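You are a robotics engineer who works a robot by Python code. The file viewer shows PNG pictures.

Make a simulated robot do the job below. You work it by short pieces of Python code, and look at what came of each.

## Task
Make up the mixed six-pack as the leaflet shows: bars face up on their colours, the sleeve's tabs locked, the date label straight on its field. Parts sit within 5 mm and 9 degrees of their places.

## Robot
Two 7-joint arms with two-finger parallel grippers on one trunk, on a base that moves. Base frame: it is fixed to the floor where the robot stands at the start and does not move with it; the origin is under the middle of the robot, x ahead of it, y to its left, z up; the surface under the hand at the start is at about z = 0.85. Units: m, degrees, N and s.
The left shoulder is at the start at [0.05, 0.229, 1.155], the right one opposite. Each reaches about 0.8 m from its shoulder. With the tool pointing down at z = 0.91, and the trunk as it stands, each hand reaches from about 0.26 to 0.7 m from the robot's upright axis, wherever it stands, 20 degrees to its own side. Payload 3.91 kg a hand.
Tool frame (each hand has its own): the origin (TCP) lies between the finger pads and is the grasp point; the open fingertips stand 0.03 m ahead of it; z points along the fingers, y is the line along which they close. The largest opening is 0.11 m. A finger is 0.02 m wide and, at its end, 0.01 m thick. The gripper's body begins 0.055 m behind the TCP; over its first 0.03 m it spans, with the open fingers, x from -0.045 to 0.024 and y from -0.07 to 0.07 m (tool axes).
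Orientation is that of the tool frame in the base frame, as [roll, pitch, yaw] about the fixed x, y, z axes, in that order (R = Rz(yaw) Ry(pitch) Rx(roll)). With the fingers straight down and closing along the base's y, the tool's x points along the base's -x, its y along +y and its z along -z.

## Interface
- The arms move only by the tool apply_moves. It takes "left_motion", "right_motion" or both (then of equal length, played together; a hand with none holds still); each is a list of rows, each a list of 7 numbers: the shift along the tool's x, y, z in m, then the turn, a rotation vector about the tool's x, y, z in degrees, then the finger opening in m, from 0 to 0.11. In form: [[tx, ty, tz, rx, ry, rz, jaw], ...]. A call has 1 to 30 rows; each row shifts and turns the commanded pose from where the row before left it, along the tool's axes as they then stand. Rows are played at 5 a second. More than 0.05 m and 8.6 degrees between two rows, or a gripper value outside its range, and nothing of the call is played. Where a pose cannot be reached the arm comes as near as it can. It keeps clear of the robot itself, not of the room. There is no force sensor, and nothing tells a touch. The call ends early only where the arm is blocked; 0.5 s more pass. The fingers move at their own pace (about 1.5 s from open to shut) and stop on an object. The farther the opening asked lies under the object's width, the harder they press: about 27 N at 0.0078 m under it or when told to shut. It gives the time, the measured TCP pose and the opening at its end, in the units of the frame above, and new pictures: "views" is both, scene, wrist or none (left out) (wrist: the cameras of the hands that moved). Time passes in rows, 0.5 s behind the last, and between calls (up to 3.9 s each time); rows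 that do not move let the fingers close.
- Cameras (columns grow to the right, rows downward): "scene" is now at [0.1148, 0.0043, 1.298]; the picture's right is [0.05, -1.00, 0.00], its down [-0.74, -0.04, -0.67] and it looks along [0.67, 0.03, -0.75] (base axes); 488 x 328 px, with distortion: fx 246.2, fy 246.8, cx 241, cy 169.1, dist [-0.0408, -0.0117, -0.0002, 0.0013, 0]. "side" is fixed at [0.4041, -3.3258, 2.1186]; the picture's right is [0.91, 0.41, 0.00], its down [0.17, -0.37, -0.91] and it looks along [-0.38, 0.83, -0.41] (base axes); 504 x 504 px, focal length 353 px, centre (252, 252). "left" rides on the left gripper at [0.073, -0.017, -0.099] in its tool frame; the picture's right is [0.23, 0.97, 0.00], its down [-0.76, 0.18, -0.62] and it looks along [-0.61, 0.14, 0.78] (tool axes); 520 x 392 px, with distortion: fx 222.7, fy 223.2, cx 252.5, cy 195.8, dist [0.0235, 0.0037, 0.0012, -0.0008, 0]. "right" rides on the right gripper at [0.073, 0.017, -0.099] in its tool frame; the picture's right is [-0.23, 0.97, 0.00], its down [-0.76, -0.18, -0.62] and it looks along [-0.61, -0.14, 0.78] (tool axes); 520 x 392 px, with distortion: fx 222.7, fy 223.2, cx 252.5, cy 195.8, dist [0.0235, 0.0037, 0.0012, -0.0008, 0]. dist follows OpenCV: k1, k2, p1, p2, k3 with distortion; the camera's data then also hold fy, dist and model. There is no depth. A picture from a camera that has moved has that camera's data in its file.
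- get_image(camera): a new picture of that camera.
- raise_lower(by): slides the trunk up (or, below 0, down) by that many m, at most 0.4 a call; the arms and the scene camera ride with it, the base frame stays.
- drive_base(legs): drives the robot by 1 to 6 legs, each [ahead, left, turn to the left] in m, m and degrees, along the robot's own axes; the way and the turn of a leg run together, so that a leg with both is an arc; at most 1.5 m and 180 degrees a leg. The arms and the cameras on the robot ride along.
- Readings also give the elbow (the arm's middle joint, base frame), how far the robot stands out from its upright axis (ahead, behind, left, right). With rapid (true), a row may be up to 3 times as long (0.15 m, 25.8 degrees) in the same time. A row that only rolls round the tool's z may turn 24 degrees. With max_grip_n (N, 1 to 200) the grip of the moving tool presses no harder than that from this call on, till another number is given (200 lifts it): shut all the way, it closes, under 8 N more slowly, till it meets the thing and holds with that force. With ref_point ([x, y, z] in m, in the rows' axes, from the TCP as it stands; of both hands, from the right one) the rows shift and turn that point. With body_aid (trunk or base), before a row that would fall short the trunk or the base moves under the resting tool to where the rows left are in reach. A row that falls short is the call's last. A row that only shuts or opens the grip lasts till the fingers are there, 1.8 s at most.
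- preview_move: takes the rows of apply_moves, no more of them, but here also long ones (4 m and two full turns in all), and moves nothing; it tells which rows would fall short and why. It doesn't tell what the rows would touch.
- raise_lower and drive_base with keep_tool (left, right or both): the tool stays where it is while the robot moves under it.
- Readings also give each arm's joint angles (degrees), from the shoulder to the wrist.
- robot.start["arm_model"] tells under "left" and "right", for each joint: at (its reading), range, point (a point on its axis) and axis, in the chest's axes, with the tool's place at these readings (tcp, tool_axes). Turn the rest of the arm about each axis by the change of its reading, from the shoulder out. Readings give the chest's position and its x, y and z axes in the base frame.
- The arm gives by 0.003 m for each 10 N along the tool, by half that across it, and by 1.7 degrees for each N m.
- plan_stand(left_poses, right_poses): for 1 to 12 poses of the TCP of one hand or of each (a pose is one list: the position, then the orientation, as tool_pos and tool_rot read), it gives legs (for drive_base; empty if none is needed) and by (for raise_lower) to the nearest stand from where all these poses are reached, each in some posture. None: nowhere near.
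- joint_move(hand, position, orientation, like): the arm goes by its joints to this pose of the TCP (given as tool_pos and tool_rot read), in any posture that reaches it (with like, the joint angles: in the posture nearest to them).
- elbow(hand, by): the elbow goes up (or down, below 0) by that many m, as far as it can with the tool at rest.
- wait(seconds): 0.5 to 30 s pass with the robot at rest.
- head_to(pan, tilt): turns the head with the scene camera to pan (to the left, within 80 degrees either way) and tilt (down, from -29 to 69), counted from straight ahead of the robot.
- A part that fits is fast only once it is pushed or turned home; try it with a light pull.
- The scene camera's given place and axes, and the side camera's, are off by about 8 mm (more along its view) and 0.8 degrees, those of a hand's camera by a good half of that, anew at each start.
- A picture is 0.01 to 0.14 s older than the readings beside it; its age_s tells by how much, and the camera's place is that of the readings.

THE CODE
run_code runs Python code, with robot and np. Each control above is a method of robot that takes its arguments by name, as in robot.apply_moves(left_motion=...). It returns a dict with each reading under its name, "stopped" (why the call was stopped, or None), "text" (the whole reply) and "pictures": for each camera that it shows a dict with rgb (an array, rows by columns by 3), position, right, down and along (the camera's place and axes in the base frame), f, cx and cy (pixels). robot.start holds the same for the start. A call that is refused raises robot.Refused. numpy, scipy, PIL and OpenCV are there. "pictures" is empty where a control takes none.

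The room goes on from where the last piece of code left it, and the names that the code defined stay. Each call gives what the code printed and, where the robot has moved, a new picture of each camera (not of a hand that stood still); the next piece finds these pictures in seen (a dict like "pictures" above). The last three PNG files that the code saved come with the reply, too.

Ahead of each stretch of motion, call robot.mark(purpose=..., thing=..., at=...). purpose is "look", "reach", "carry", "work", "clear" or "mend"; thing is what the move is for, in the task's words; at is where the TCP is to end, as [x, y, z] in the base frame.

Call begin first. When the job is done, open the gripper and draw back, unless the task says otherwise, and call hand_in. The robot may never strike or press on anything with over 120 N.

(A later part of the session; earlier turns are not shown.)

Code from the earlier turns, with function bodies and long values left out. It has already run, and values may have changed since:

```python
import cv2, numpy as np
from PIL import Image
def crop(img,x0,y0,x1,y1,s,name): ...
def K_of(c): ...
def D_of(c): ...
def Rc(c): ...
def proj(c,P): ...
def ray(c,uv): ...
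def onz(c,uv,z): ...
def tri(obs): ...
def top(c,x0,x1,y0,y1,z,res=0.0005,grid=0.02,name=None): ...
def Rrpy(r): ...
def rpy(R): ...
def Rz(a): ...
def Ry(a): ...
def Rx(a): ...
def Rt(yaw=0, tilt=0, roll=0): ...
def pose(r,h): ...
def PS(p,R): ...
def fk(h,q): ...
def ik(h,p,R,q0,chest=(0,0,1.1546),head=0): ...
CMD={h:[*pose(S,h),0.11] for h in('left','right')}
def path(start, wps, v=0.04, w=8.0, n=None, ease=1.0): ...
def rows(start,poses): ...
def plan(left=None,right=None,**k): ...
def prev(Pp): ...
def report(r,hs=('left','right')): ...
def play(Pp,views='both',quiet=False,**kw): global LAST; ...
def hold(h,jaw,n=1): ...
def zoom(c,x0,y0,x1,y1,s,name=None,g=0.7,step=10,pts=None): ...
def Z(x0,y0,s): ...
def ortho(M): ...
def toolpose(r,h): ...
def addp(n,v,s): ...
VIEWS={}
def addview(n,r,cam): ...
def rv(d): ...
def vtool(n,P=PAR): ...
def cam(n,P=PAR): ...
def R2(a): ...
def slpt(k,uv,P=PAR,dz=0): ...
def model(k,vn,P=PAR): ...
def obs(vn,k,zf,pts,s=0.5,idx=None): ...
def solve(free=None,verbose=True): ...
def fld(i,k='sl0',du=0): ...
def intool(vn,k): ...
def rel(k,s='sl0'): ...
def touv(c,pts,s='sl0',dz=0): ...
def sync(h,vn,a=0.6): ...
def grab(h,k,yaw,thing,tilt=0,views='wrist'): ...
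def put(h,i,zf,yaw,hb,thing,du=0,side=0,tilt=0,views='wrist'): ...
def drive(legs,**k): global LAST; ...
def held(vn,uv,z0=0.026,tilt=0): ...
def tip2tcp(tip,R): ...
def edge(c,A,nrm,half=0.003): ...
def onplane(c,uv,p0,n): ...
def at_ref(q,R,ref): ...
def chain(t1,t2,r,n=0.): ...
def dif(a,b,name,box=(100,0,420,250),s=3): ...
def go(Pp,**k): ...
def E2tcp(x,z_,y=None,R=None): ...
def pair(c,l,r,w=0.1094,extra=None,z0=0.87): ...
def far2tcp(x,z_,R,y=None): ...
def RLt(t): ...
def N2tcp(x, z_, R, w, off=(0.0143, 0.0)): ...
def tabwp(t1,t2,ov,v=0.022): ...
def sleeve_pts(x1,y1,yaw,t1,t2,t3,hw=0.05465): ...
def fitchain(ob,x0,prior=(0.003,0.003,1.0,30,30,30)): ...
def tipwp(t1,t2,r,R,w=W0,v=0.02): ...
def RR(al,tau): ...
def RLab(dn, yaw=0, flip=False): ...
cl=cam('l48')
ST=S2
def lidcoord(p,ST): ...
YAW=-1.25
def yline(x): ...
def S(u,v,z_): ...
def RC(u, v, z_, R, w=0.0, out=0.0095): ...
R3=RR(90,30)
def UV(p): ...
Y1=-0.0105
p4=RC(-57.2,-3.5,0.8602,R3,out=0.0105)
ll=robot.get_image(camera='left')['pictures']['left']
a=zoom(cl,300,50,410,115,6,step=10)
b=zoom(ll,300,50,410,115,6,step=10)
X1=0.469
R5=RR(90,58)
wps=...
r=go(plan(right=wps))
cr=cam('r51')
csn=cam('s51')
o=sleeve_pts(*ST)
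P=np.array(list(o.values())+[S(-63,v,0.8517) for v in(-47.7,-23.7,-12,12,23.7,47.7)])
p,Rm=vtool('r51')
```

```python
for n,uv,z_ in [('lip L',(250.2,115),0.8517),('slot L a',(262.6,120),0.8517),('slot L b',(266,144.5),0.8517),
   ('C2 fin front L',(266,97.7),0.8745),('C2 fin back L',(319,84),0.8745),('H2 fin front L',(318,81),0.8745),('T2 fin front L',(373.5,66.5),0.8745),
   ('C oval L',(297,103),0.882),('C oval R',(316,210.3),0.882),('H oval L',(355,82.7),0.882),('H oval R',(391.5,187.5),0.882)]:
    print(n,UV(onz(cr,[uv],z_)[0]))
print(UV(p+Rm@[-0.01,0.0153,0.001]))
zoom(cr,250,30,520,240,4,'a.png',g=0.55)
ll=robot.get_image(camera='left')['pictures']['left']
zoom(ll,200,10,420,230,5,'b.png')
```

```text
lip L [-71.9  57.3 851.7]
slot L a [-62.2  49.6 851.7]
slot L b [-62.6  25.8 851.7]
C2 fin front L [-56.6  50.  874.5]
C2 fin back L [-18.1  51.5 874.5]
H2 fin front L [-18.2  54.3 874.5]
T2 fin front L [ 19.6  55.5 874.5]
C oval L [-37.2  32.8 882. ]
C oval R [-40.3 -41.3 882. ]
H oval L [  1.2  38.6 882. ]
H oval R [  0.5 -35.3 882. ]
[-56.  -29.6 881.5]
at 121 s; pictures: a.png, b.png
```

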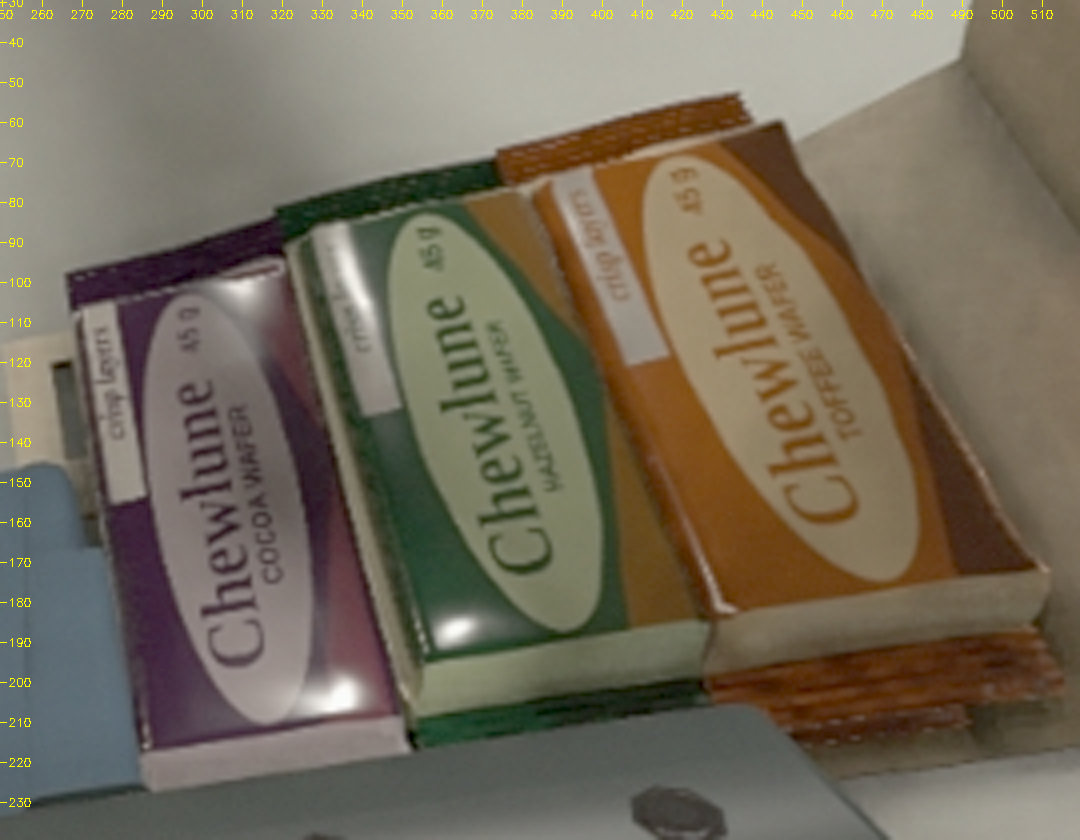

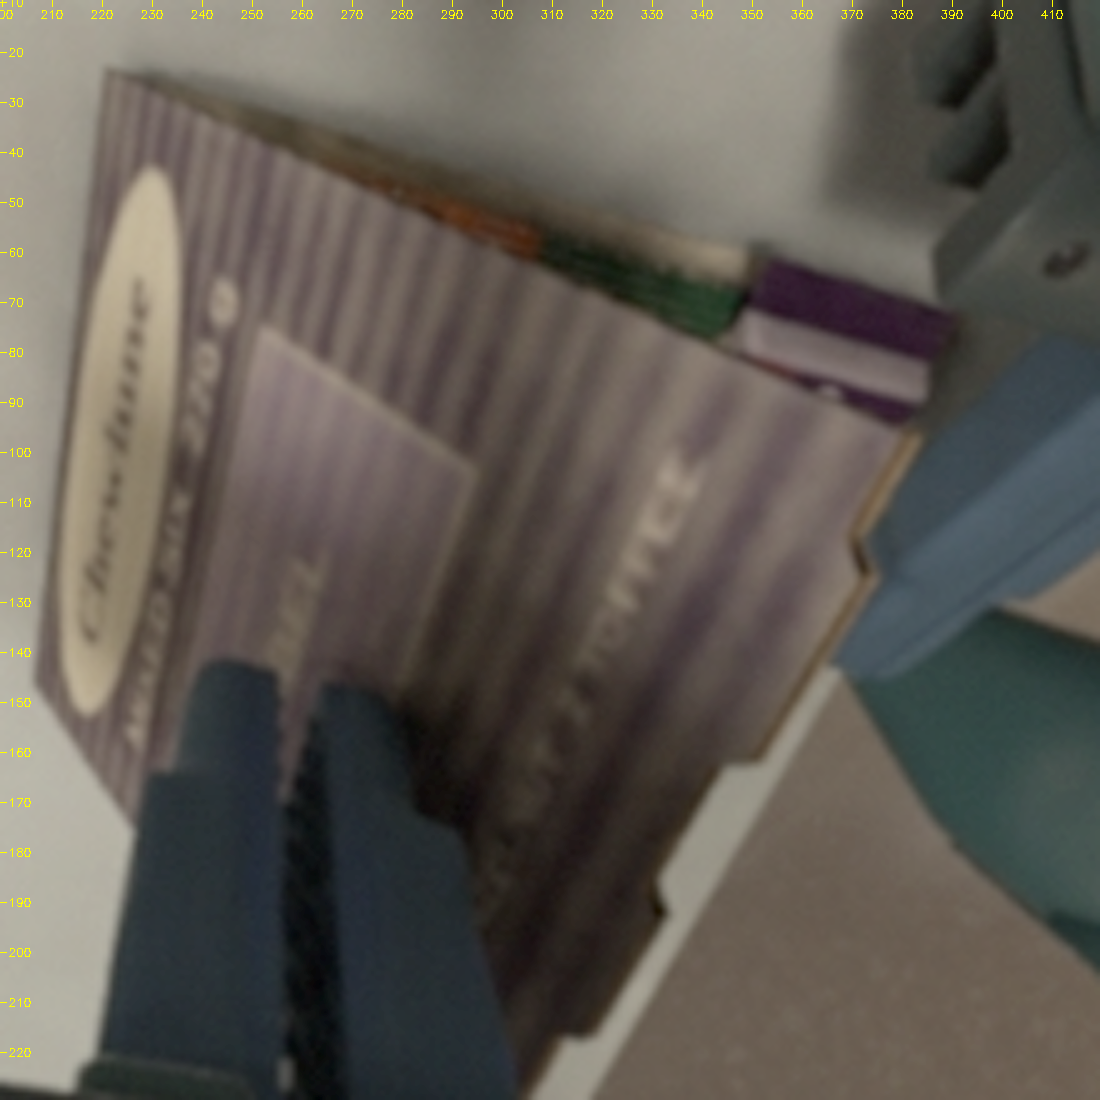

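```python
p0=CMD['right'][0].copy()
a=p0+[0.001,0.0003,0.0143]; b=a+Rz(YAW)@[0,0.0076,0.0]
robot.mark(purpose='mend',thing='top cocoa bar (drawn 6 mm aside)',at=[float(x) for x in b])
Pp={'right':path(CMD['right'],[(a,R5,0.0,0.008)])}
Pp['right']+=path(list(Pp['right'][-1]),[(b,R5,0.0,0.004)])
r=go(Pp)
addview('r52',r,'right'); addview('s52',r,'scene'); cr=cam('r52'); csn=cam('s52')
zoom(cr,200,60,420,240,5,'a.png',g=0.55)
zoom(csn,200,140,300,215,10,'b.png',step=10)
p,Rm=vtool('r52'); print(UV(p+Rm@[-0.01,0.0153,0.001]),UV(cr['position']))
```

```text
{'right': 6}
t 123.0 stopped None chest [-0.0392, 0.004, 1.1572]
right [ 0.3383 -0.0293  0.8924] err mm [ 2.6 -2.5  4.7] deg [ 0.19 -0.27 -0.27] w 0.0 q [59.9, 23.5, -82.7, 96.3, -72.5, 45.5, -57.0] elb [0.1333, -0.4145, 1.0128]
[-54.1 -26.2 883.4] [ -53.8  -68.8 1006.6]
at 123 s; pictures: scene, right, side, a.png, b.png
```

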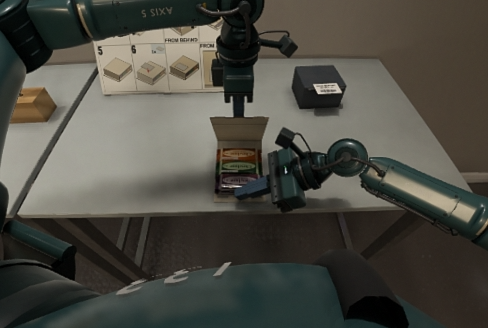

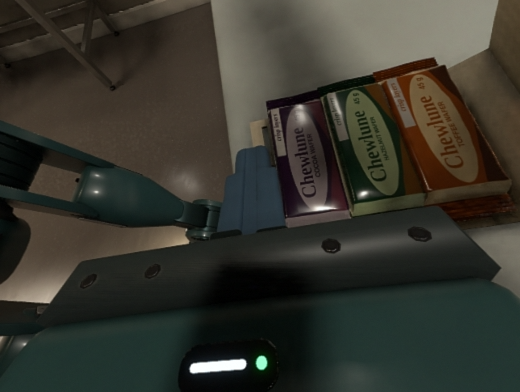

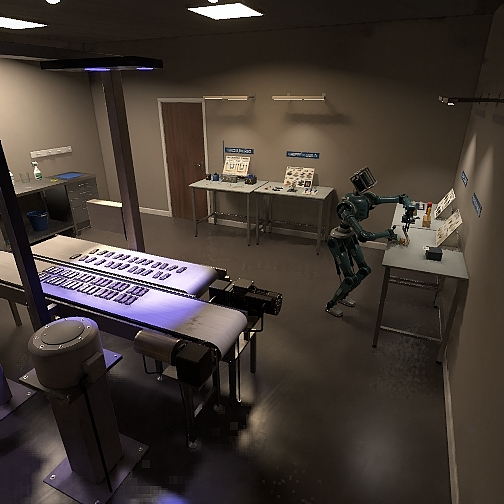

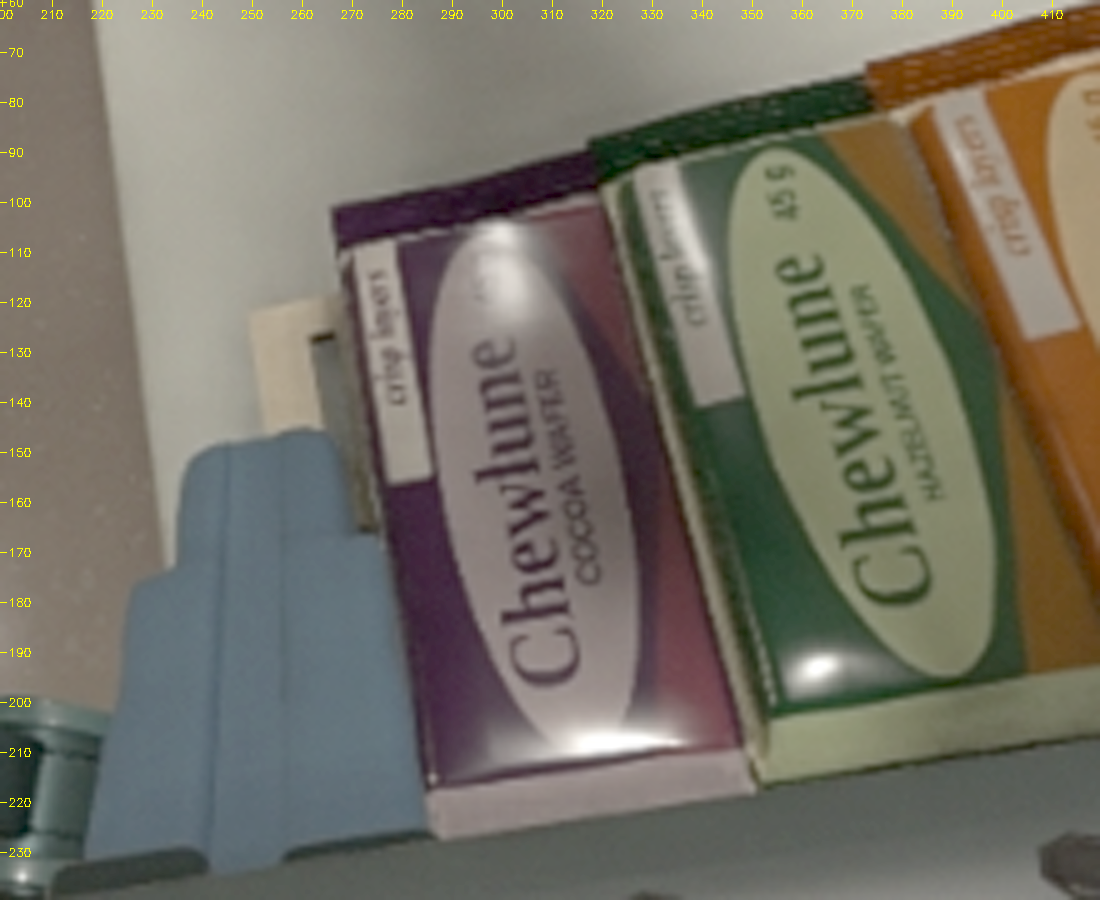

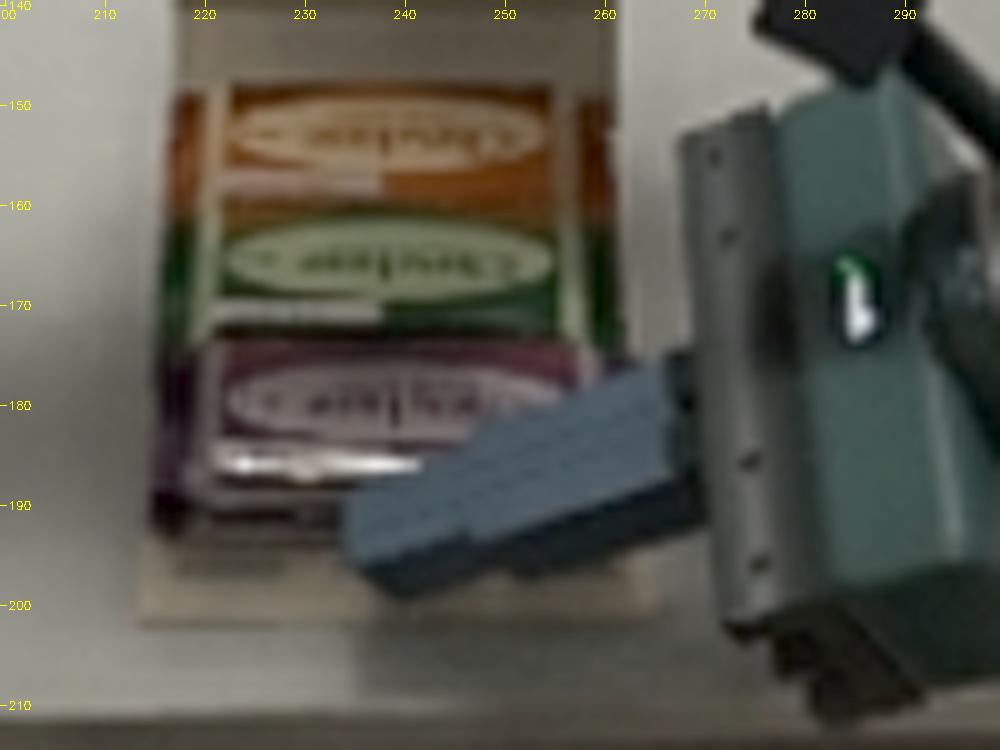

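```python
for n,uv,z_ in [('lip L',(249.3,121.5),0.8517),('slot L a',(261.7,126.7),0.8517),
   ('C2 fin front L',(266,100.8),0.8745),('C2 fin back L',(318,89.5),0.8745),('H2 fin front L',(317.3,87.3),0.8745),('T2 fin front L',(372.7,72),0.8745),
   ('C oval L',(298.5,104),0.882),('C oval R',(317,210.7),0.882),('H oval L',(355,89),0.882),('H oval R',(390,195),0.882),
   ('C body R front',(285.5,217),0.882),('C body R back',(346,209),0.882),('H body R front',(355,202.5),0.882)]:
    print(n,UV(onz(cr,[uv],z_)[0]))
ll=robot.get_image(camera='left')['pictures']['left']
zoom(ll,300,40,410,115,9,'a.png',step=5)
zoom(cr,250,70,390,130,8,'b.png',g=0.45)
```

```text
lip L [-71.6  55.7 851.7]
slot L a [-61.9  47.7 851.7]
C2 fin front L [-54.5  51.9 874.5]
C2 fin back L [-17.2  50.5 874.5]
H2 fin front L [-17.3  52.5 874.5]
T2 fin front L [ 20.1  53.5 874.5]
C oval L [-33.7  35.9 882. ]
C oval R [-37.7 -37.9 882. ]
H oval L [  2.5  36.9 882. ]
H oval R [  0.7 -36.  882. ]
C body R front [-55.4 -38.5 882. ]
C body R back [-22.6 -39.6 882. ]
H body R front [-17.2 -36.9 882. ]
at 123 s; pictures: a.png, b.png
```

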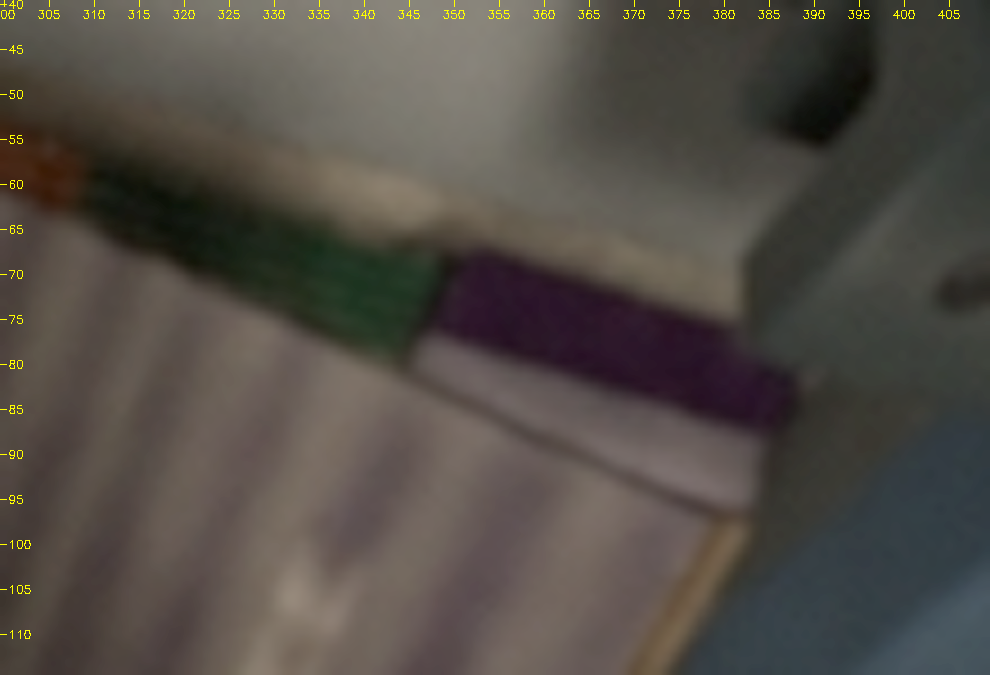

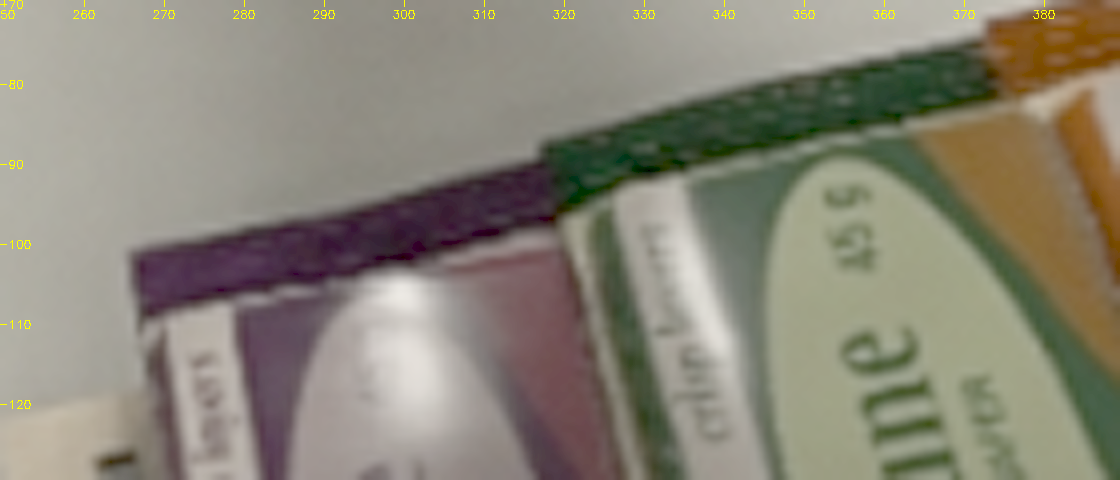

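```python
R6=RR(83,58)
p0=CMD['right'][0].copy()
a=p0+[0.0003,-0.0008,0.0075]
b=RC(-66,-5,0.8705,R6,out=0.0105); c_=RC(-65,-7,0.861,R6,out=0.0105)
print((b-p0)*1000,(c_-p0)*1000)
robot.mark(purpose='reach',thing="sleeve's front lip (hold it down)",at=[float(x) for x in c_])
Pp={'right':path(CMD['right'],[(a,R5,0.0,0.006)])}
Pp['right']+=path(list(Pp['right'][-1]),[(b,R6,0.0,0.006),(c_,R6,0.0,0.006)])
r=go(Pp)
addview('r53',r,'right'); addview('s53',r,'scene'); cr=cam('r53'); csn=cam('s53')
p,Rm=vtool('r53'); print(UV(p+Rm@[-0.01,0.0153,0.001]),UV(p+Rm@[-0.01,0.0105,0.03]),UV(cr['position']))
o=sleeve_pts(*ST); P=np.array(list(o.values())+[S(-63,v,0.8517) for v in(-47.7,-23.7,-12,12,23.7,47.7)])
zoom(cr,200,60,420,240,5,'a.png',g=0.55,pts=proj(cr,P))
zoom(csn,200,140,300,215,10,'b.png',step=10)
```

```text
[-6.6661 -4.3476  7.2   ] [-5.71   -6.3689 -2.3   ]
{'right': 7}
t 124.7 stopped None chest [-0.0382, 0.003, 1.1538]
right [ 0.3324 -0.0348  0.8865] err mm [ 2.4 -1.6  1.1] deg [0.21 0.08 0.22] w 0.0 q [61.6, 27.0, -87.0, 101.8, -77.6, 37.1, -47.8] elb [0.1243, -0.426, 1.0188]
[-61.5 -33.4 877.6] [-63.4  -8.3 862.3] [ -65.3  -75.8 1000.8]
at 125 s; pictures: scene, right, side, a.png, b.png
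```

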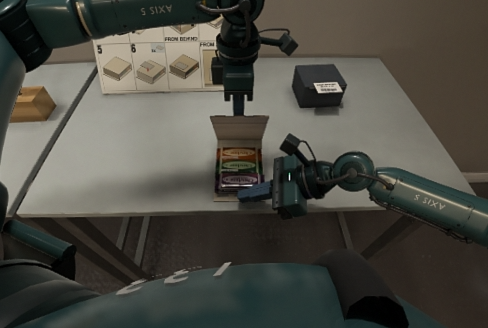

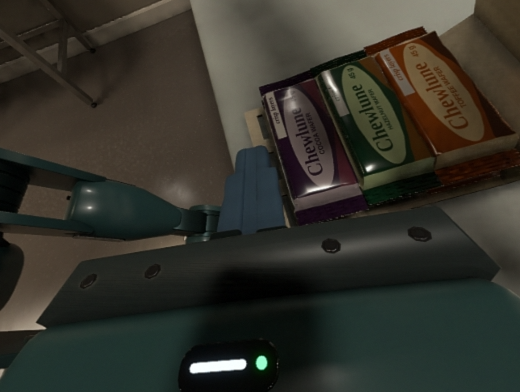

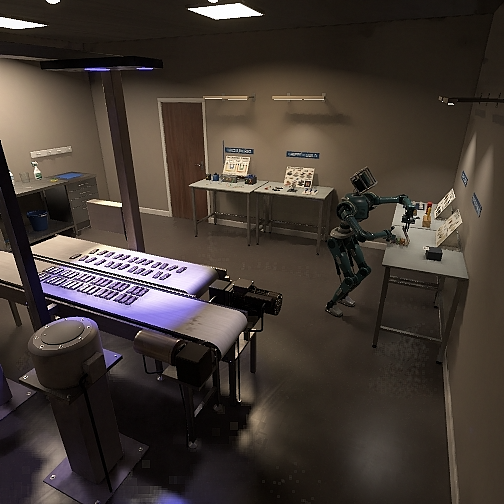

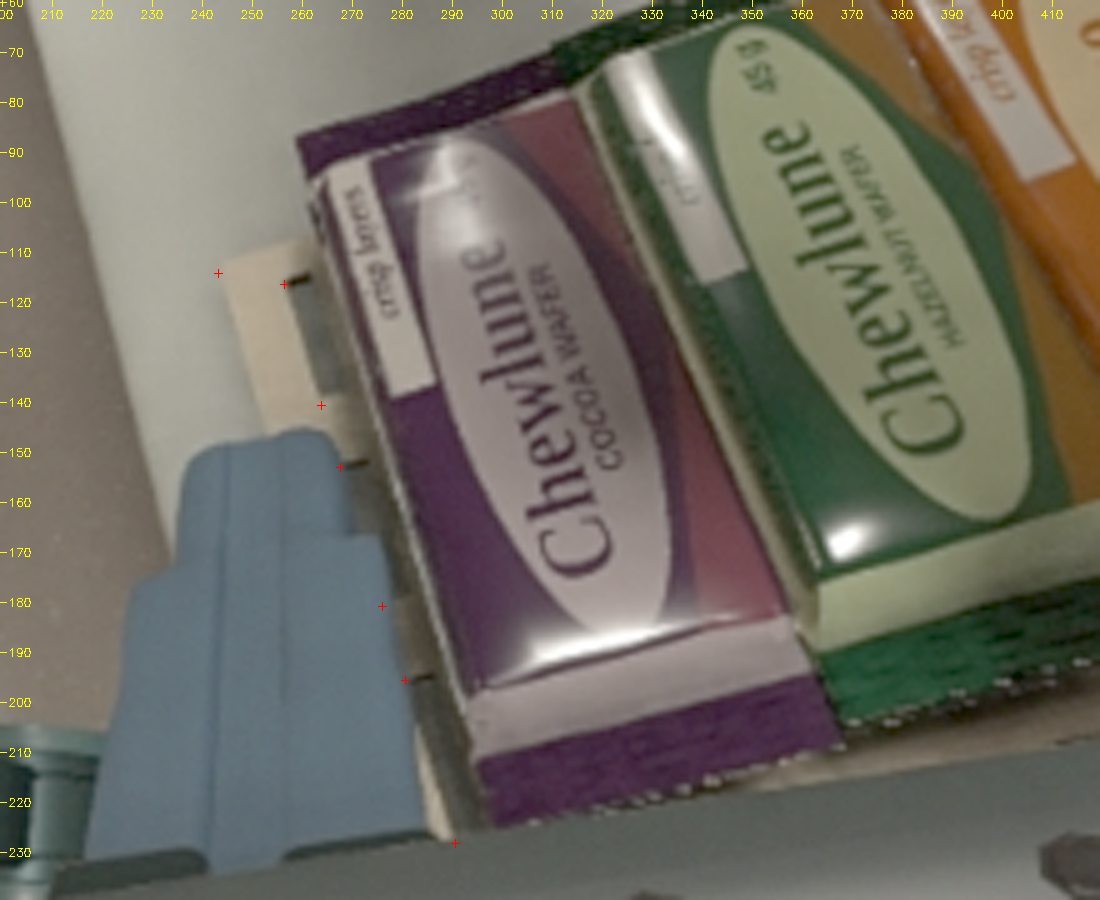

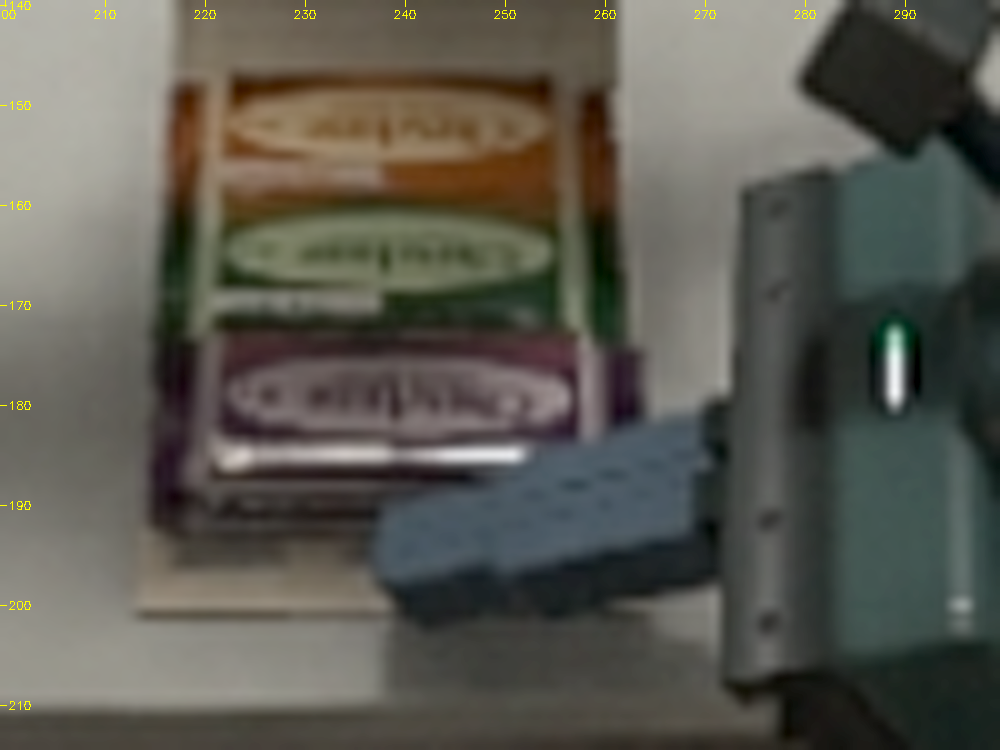

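```python
p1=CMD['right'][0]+[0,0.002,-0.0134]
robot.mark(purpose='work',thing="sleeve's front lip (hold it down)",at=[float(x) for x in p1])
r=go(plan(right=[(p1,R6,0.0,0.006)]))
addview('r54',r,'right'); addview('s54',r,'scene'); cr=cam('r54'); csn=cam('s54')
ll=robot.get_image(camera='left')['pictures']['left']
VIEWS['l54']=dict(c=ll,cam='left',tp=toolpose(r,'left'),w=r.get('left_width')); addp('v_l54',np.zeros(6),[.0006]*3+[.08]*3); cl=cam('l54')
p,Rm=vtool('r54'); print(UV(p+Rm@[-0.01,0.0153,0.001]),UV(p+Rm@[-0.01,0.0105,0.03]),UV(cr['position']))
print(r['left_tool_pos'],CMD['left'][0],r['left_width'])
P=np.array(list(o.values())+[S(-63,v,0.8517) for v in(-47.7,-23.7,-12,12,23.7,47.7)])
zoom(cr,200,0,520,240,3,'a.png',g=0.55,pts=proj(cr,P),step=20)
zoom(csn,200,100,330,225,8,'b.png',pts=proj(csn,P),step=10)
zoom(cl,200,10,420,230,5,'c.png',pts=proj(cl,P))
```

```text
{'right': 4}
t 125.8 stopped None chest [-0.0387, 0.0031, 1.1539]
right [ 0.3323 -0.0313  0.8765] err mm [ 2.3 -0.1  4.5] deg [ 0.58 -0.19  0.48] w 0.0 q [60.1, 26.2, -87.0, 100.4, -77.4, 36.5, -49.8] elb [0.1245, -0.4261, 1.0141]
[-61.2 -29.5 867.8] [-63.   -4.4 852.7] [-65.3 -72.8 990.7]
[0.4601, -0.0101, 0.997] [ 0.4605 -0.0095  0.9984] 0.0037
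at 126 s; pictures: scene, right, side, a.png, b.png, c.png
```

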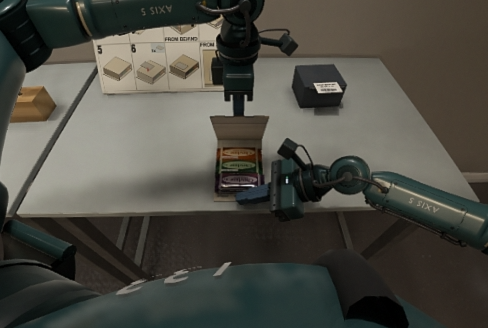

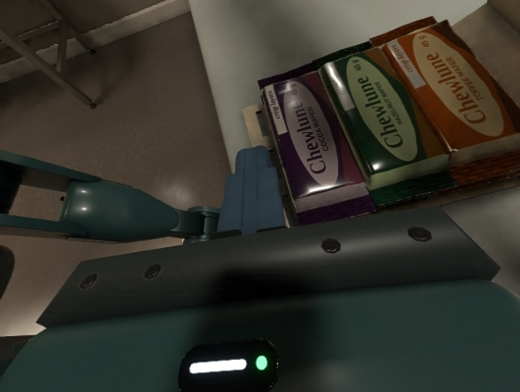

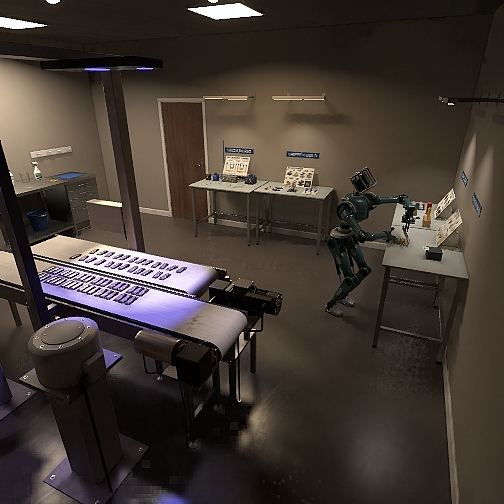

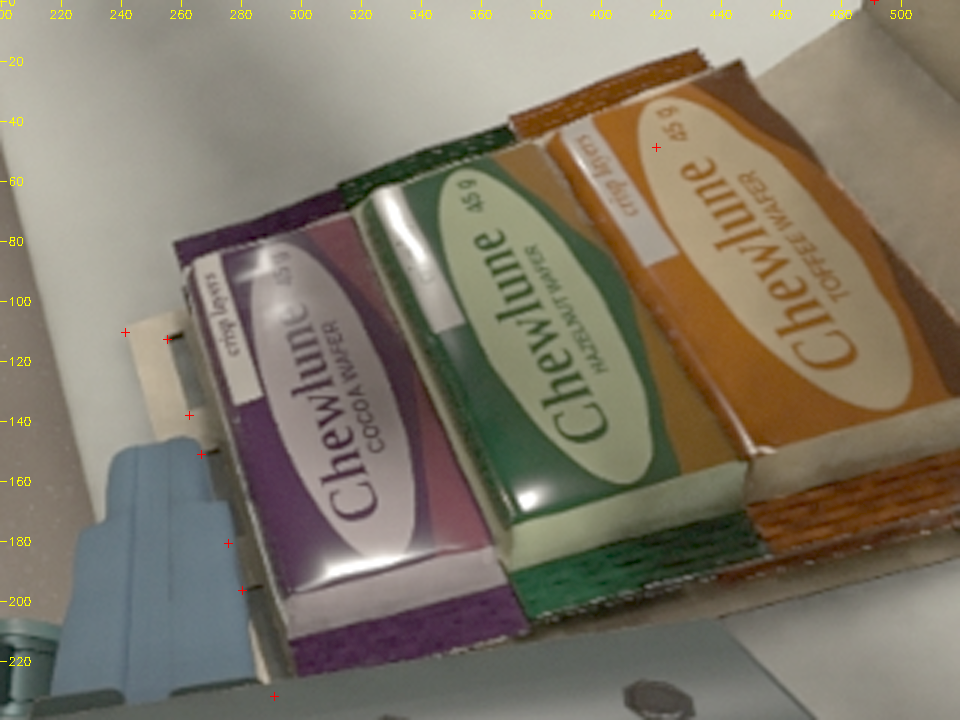

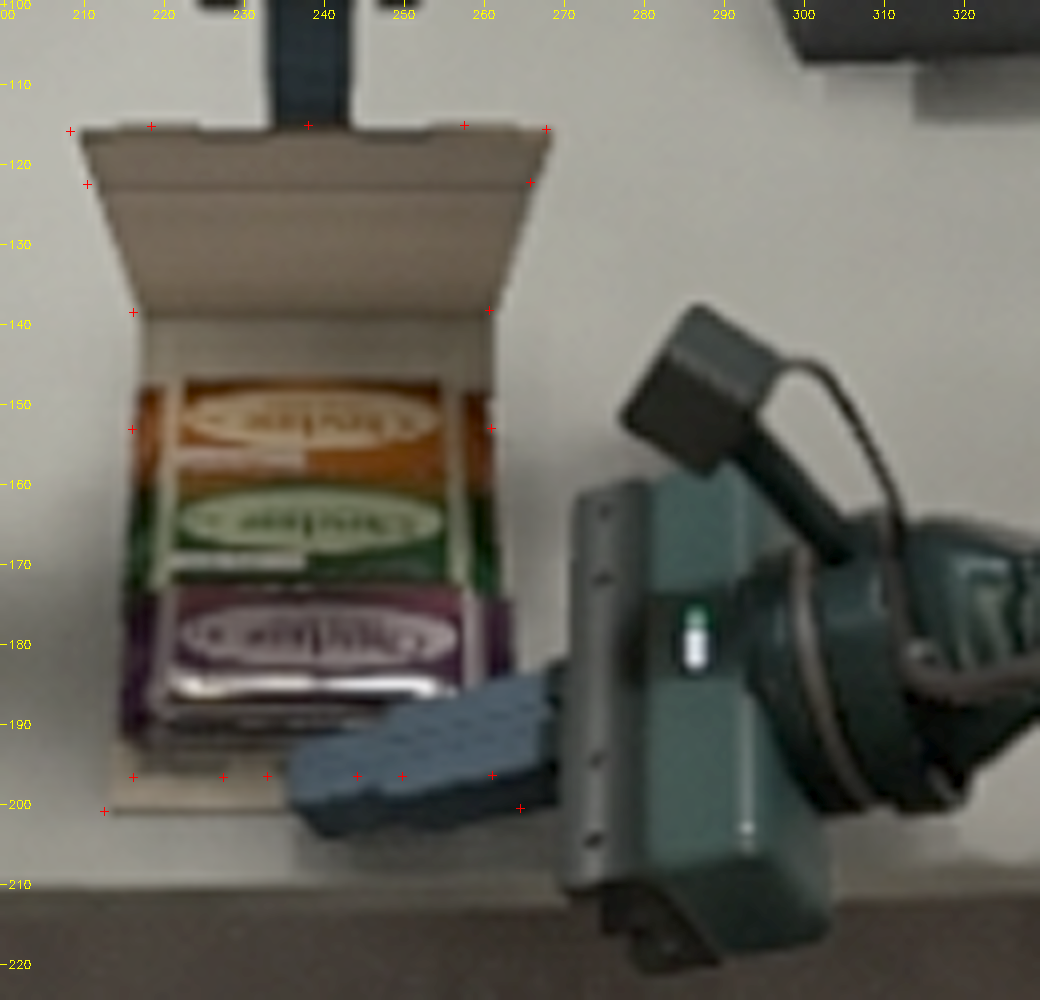

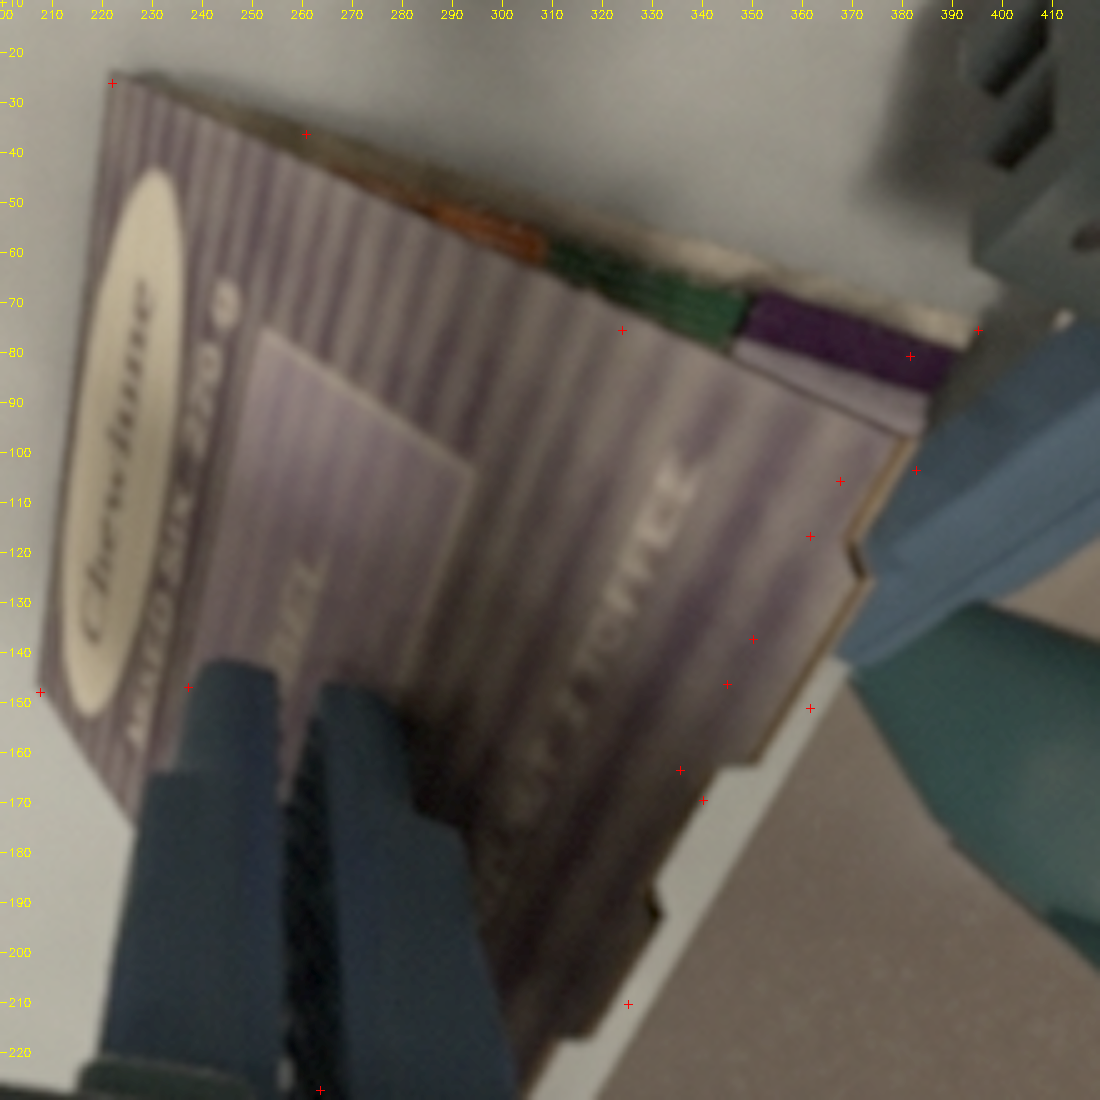

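```python
X1=0.4694; Y1=-0.011
STn=[X1,Y1,YAW,28.5,91.5,0]
pC,RC_,_=CMD['left']; cen=pC+RC_@[0,0.002+0.0065,0.027]; lc=lidcoord(cen,STn); print(lc)
def lwp(t1,b,r_,n_,t,w,v=0.015):
    p=chain(t1,b-t1,r_,n_); R=RLt(t); return (N2tcp(p[0],p[2],R,w,off=(0.0065,0.003)),R,w,v)
wps=[]
for f in (0.25,0.5,0.75,1.0):
    wps.append(lwp(28.5+f*8,120+f*21.5,lc[0]+f*(0.109-lc[0]),lc[2]+f*(-0.004-lc[2]),37*f,0.004+f*0.106))
for w in wps: print(w[0].round(4),round(w[2],3), (w[0]+w[1]@[0,-w[2]/2,0.03]).round(4))
robot.mark(purpose='work',thing='sleeve back wall and top',at=[float(a) for a in wps[-1][0]])
r=go(plan(left=wps,n=12))
addview('l55',r,'left'); addview('s55',r,'scene'); cl=cam('l55'); csn=cam('s55')
ST=[X1,Y1,YAW,36,105.5,0]; o=sleeve_pts(*ST); P=np.array(list(o.values()))
zoom(cl,100,0,460,260,3,'a.png',pts=proj(cl,P),step=20)
zoom(csn,200,90,330,225,8,'b.png',pts=proj(csn,P),step=10)
```

```text
[ 0.1137  0.0013 -0.0081]
[ 0.4677 -0.011   0.989 ] 0.03 [ 0.4779 -0.0112  0.9569]
[ 0.4742 -0.0111  0.9739] 0.057 [ 0.4917 -0.0115  0.9364]
[ 0.4792 -0.0112  0.9536] 0.084 [ 0.5022 -0.0117  0.9076]
[ 0.4817 -0.0113  0.9287] 0.11 [ 0.5075 -0.0118  0.8717]
{'left': 12}
t 129.3 stopped None chest [-0.0391, 0.0031, 1.1535]
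left [ 0.4814 -0.0123  0.9293] err mm [-0.3 -1.   0.6] deg [-0.1  -0.2  -0.05] w 0.1102 q [83.1, 24.0, -91.5, 55.3, -64.0, 106.4, -37.5] elb [0.3937, 0.2055, 1.1176]
at 129 s; pictures: scene, left, side, a.png, b.png
```

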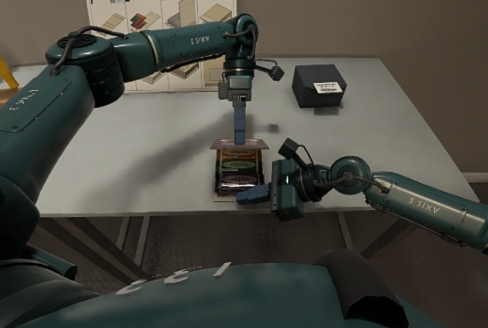

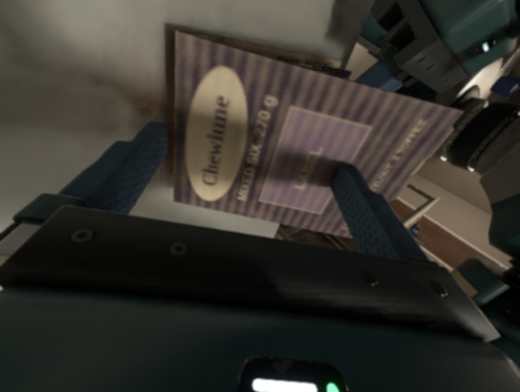

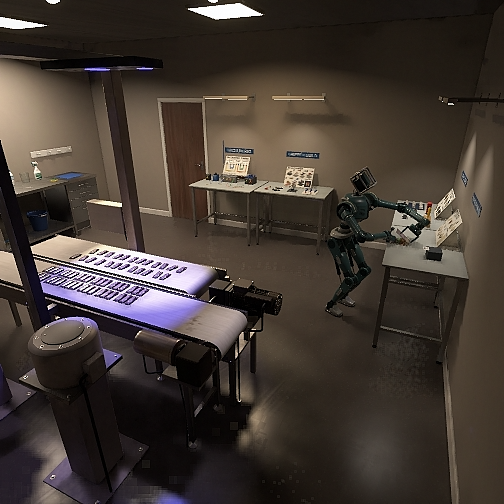

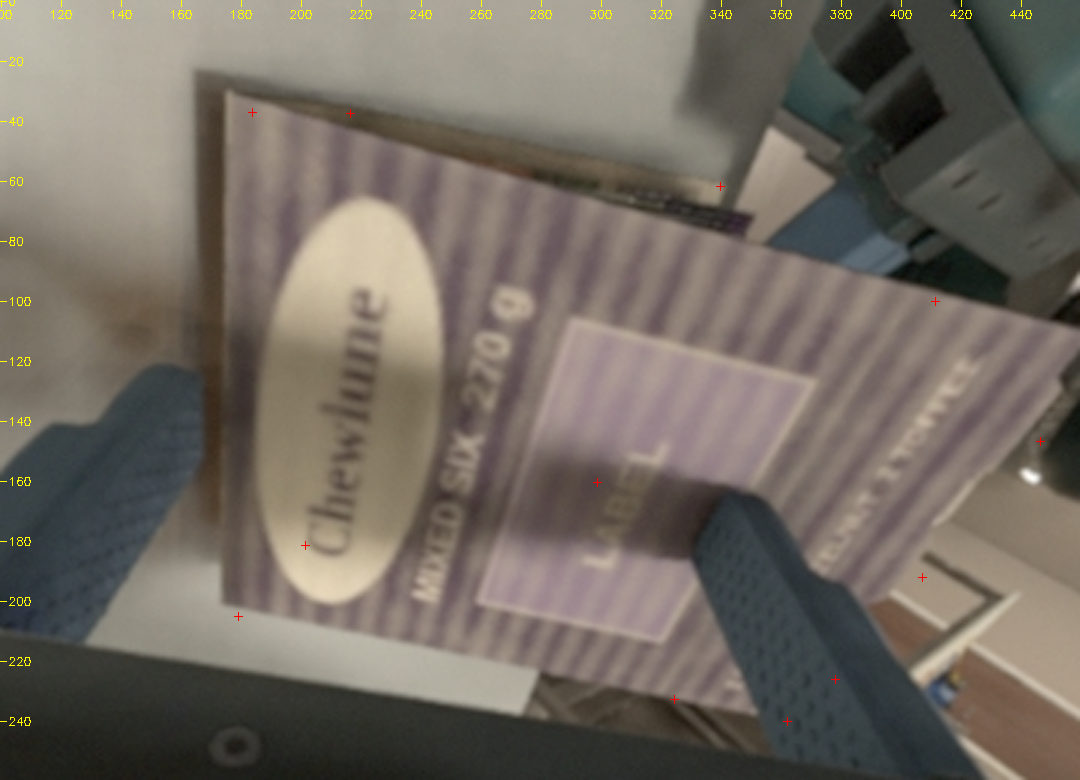

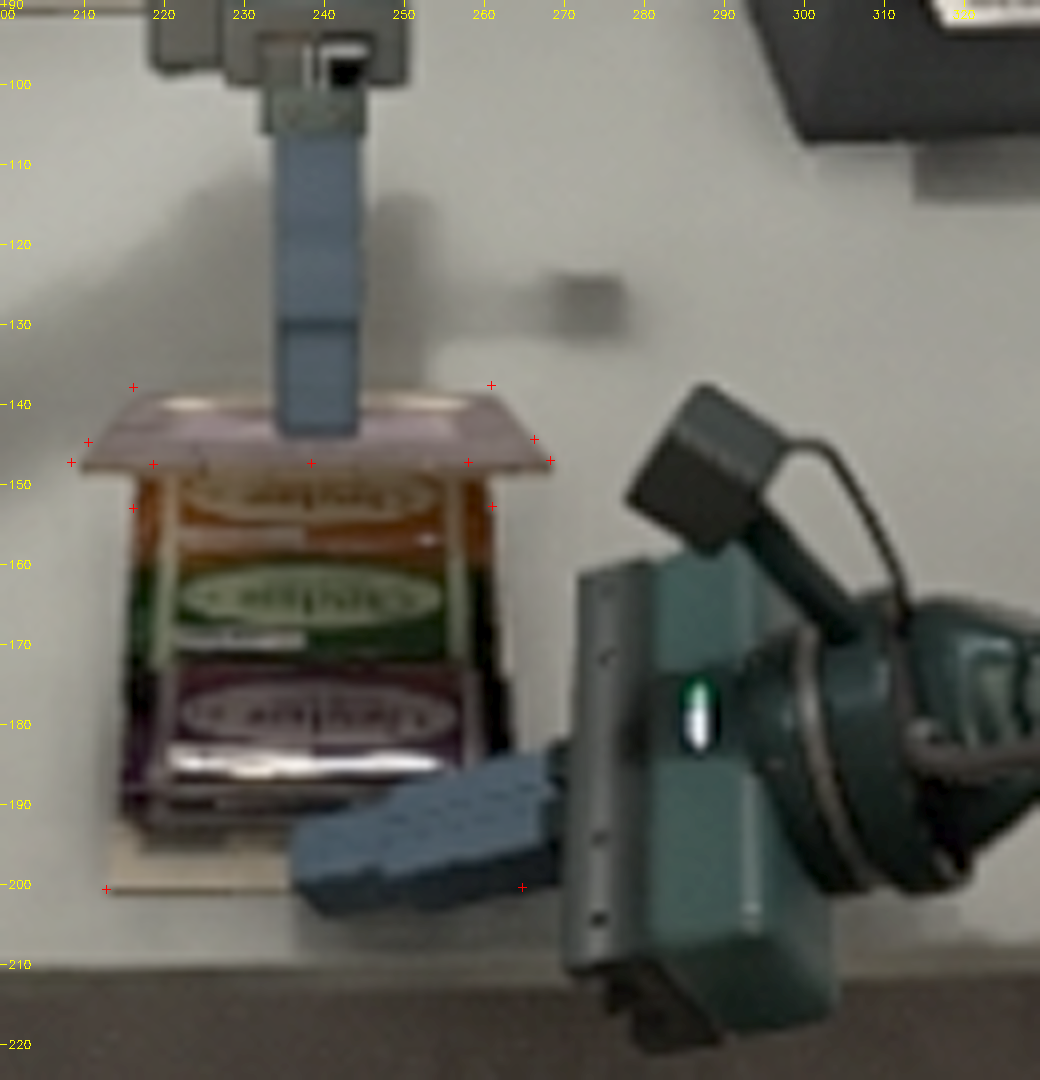

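```python
a=zoom(cl,160,15,200,55,12,step=5); b=zoom(cl,160,180,200,220,12,step=5); c_=zoom(cl,440,95,480,135,12,step=5); d=zoom(cl,275,90,315,130,12,step=5)
e=zoom(cl,350,110,390,150,12,step=5); f_=zoom(cl,245,180,285,220,12,step=5)
Image.fromarray(np.vstack([np.hstack([a,b,c_]),np.hstack([d,e,f_])])).save('a.png')
zoom(cl,290,140,470,250,6,'b.png')
zoom(cl,120,105,200,185,12,'c.png',step=5,pts=proj(cl,[vtool('l55')[0]+vtool('l55')[1]@a for a in([0.01,-0.0551,0.03],[-0.01,-0.0551,0.03],[0.01,-0.0651,0.03])]))
```

```text
at 129 s; pictures: a.png, b.png, c.png
```

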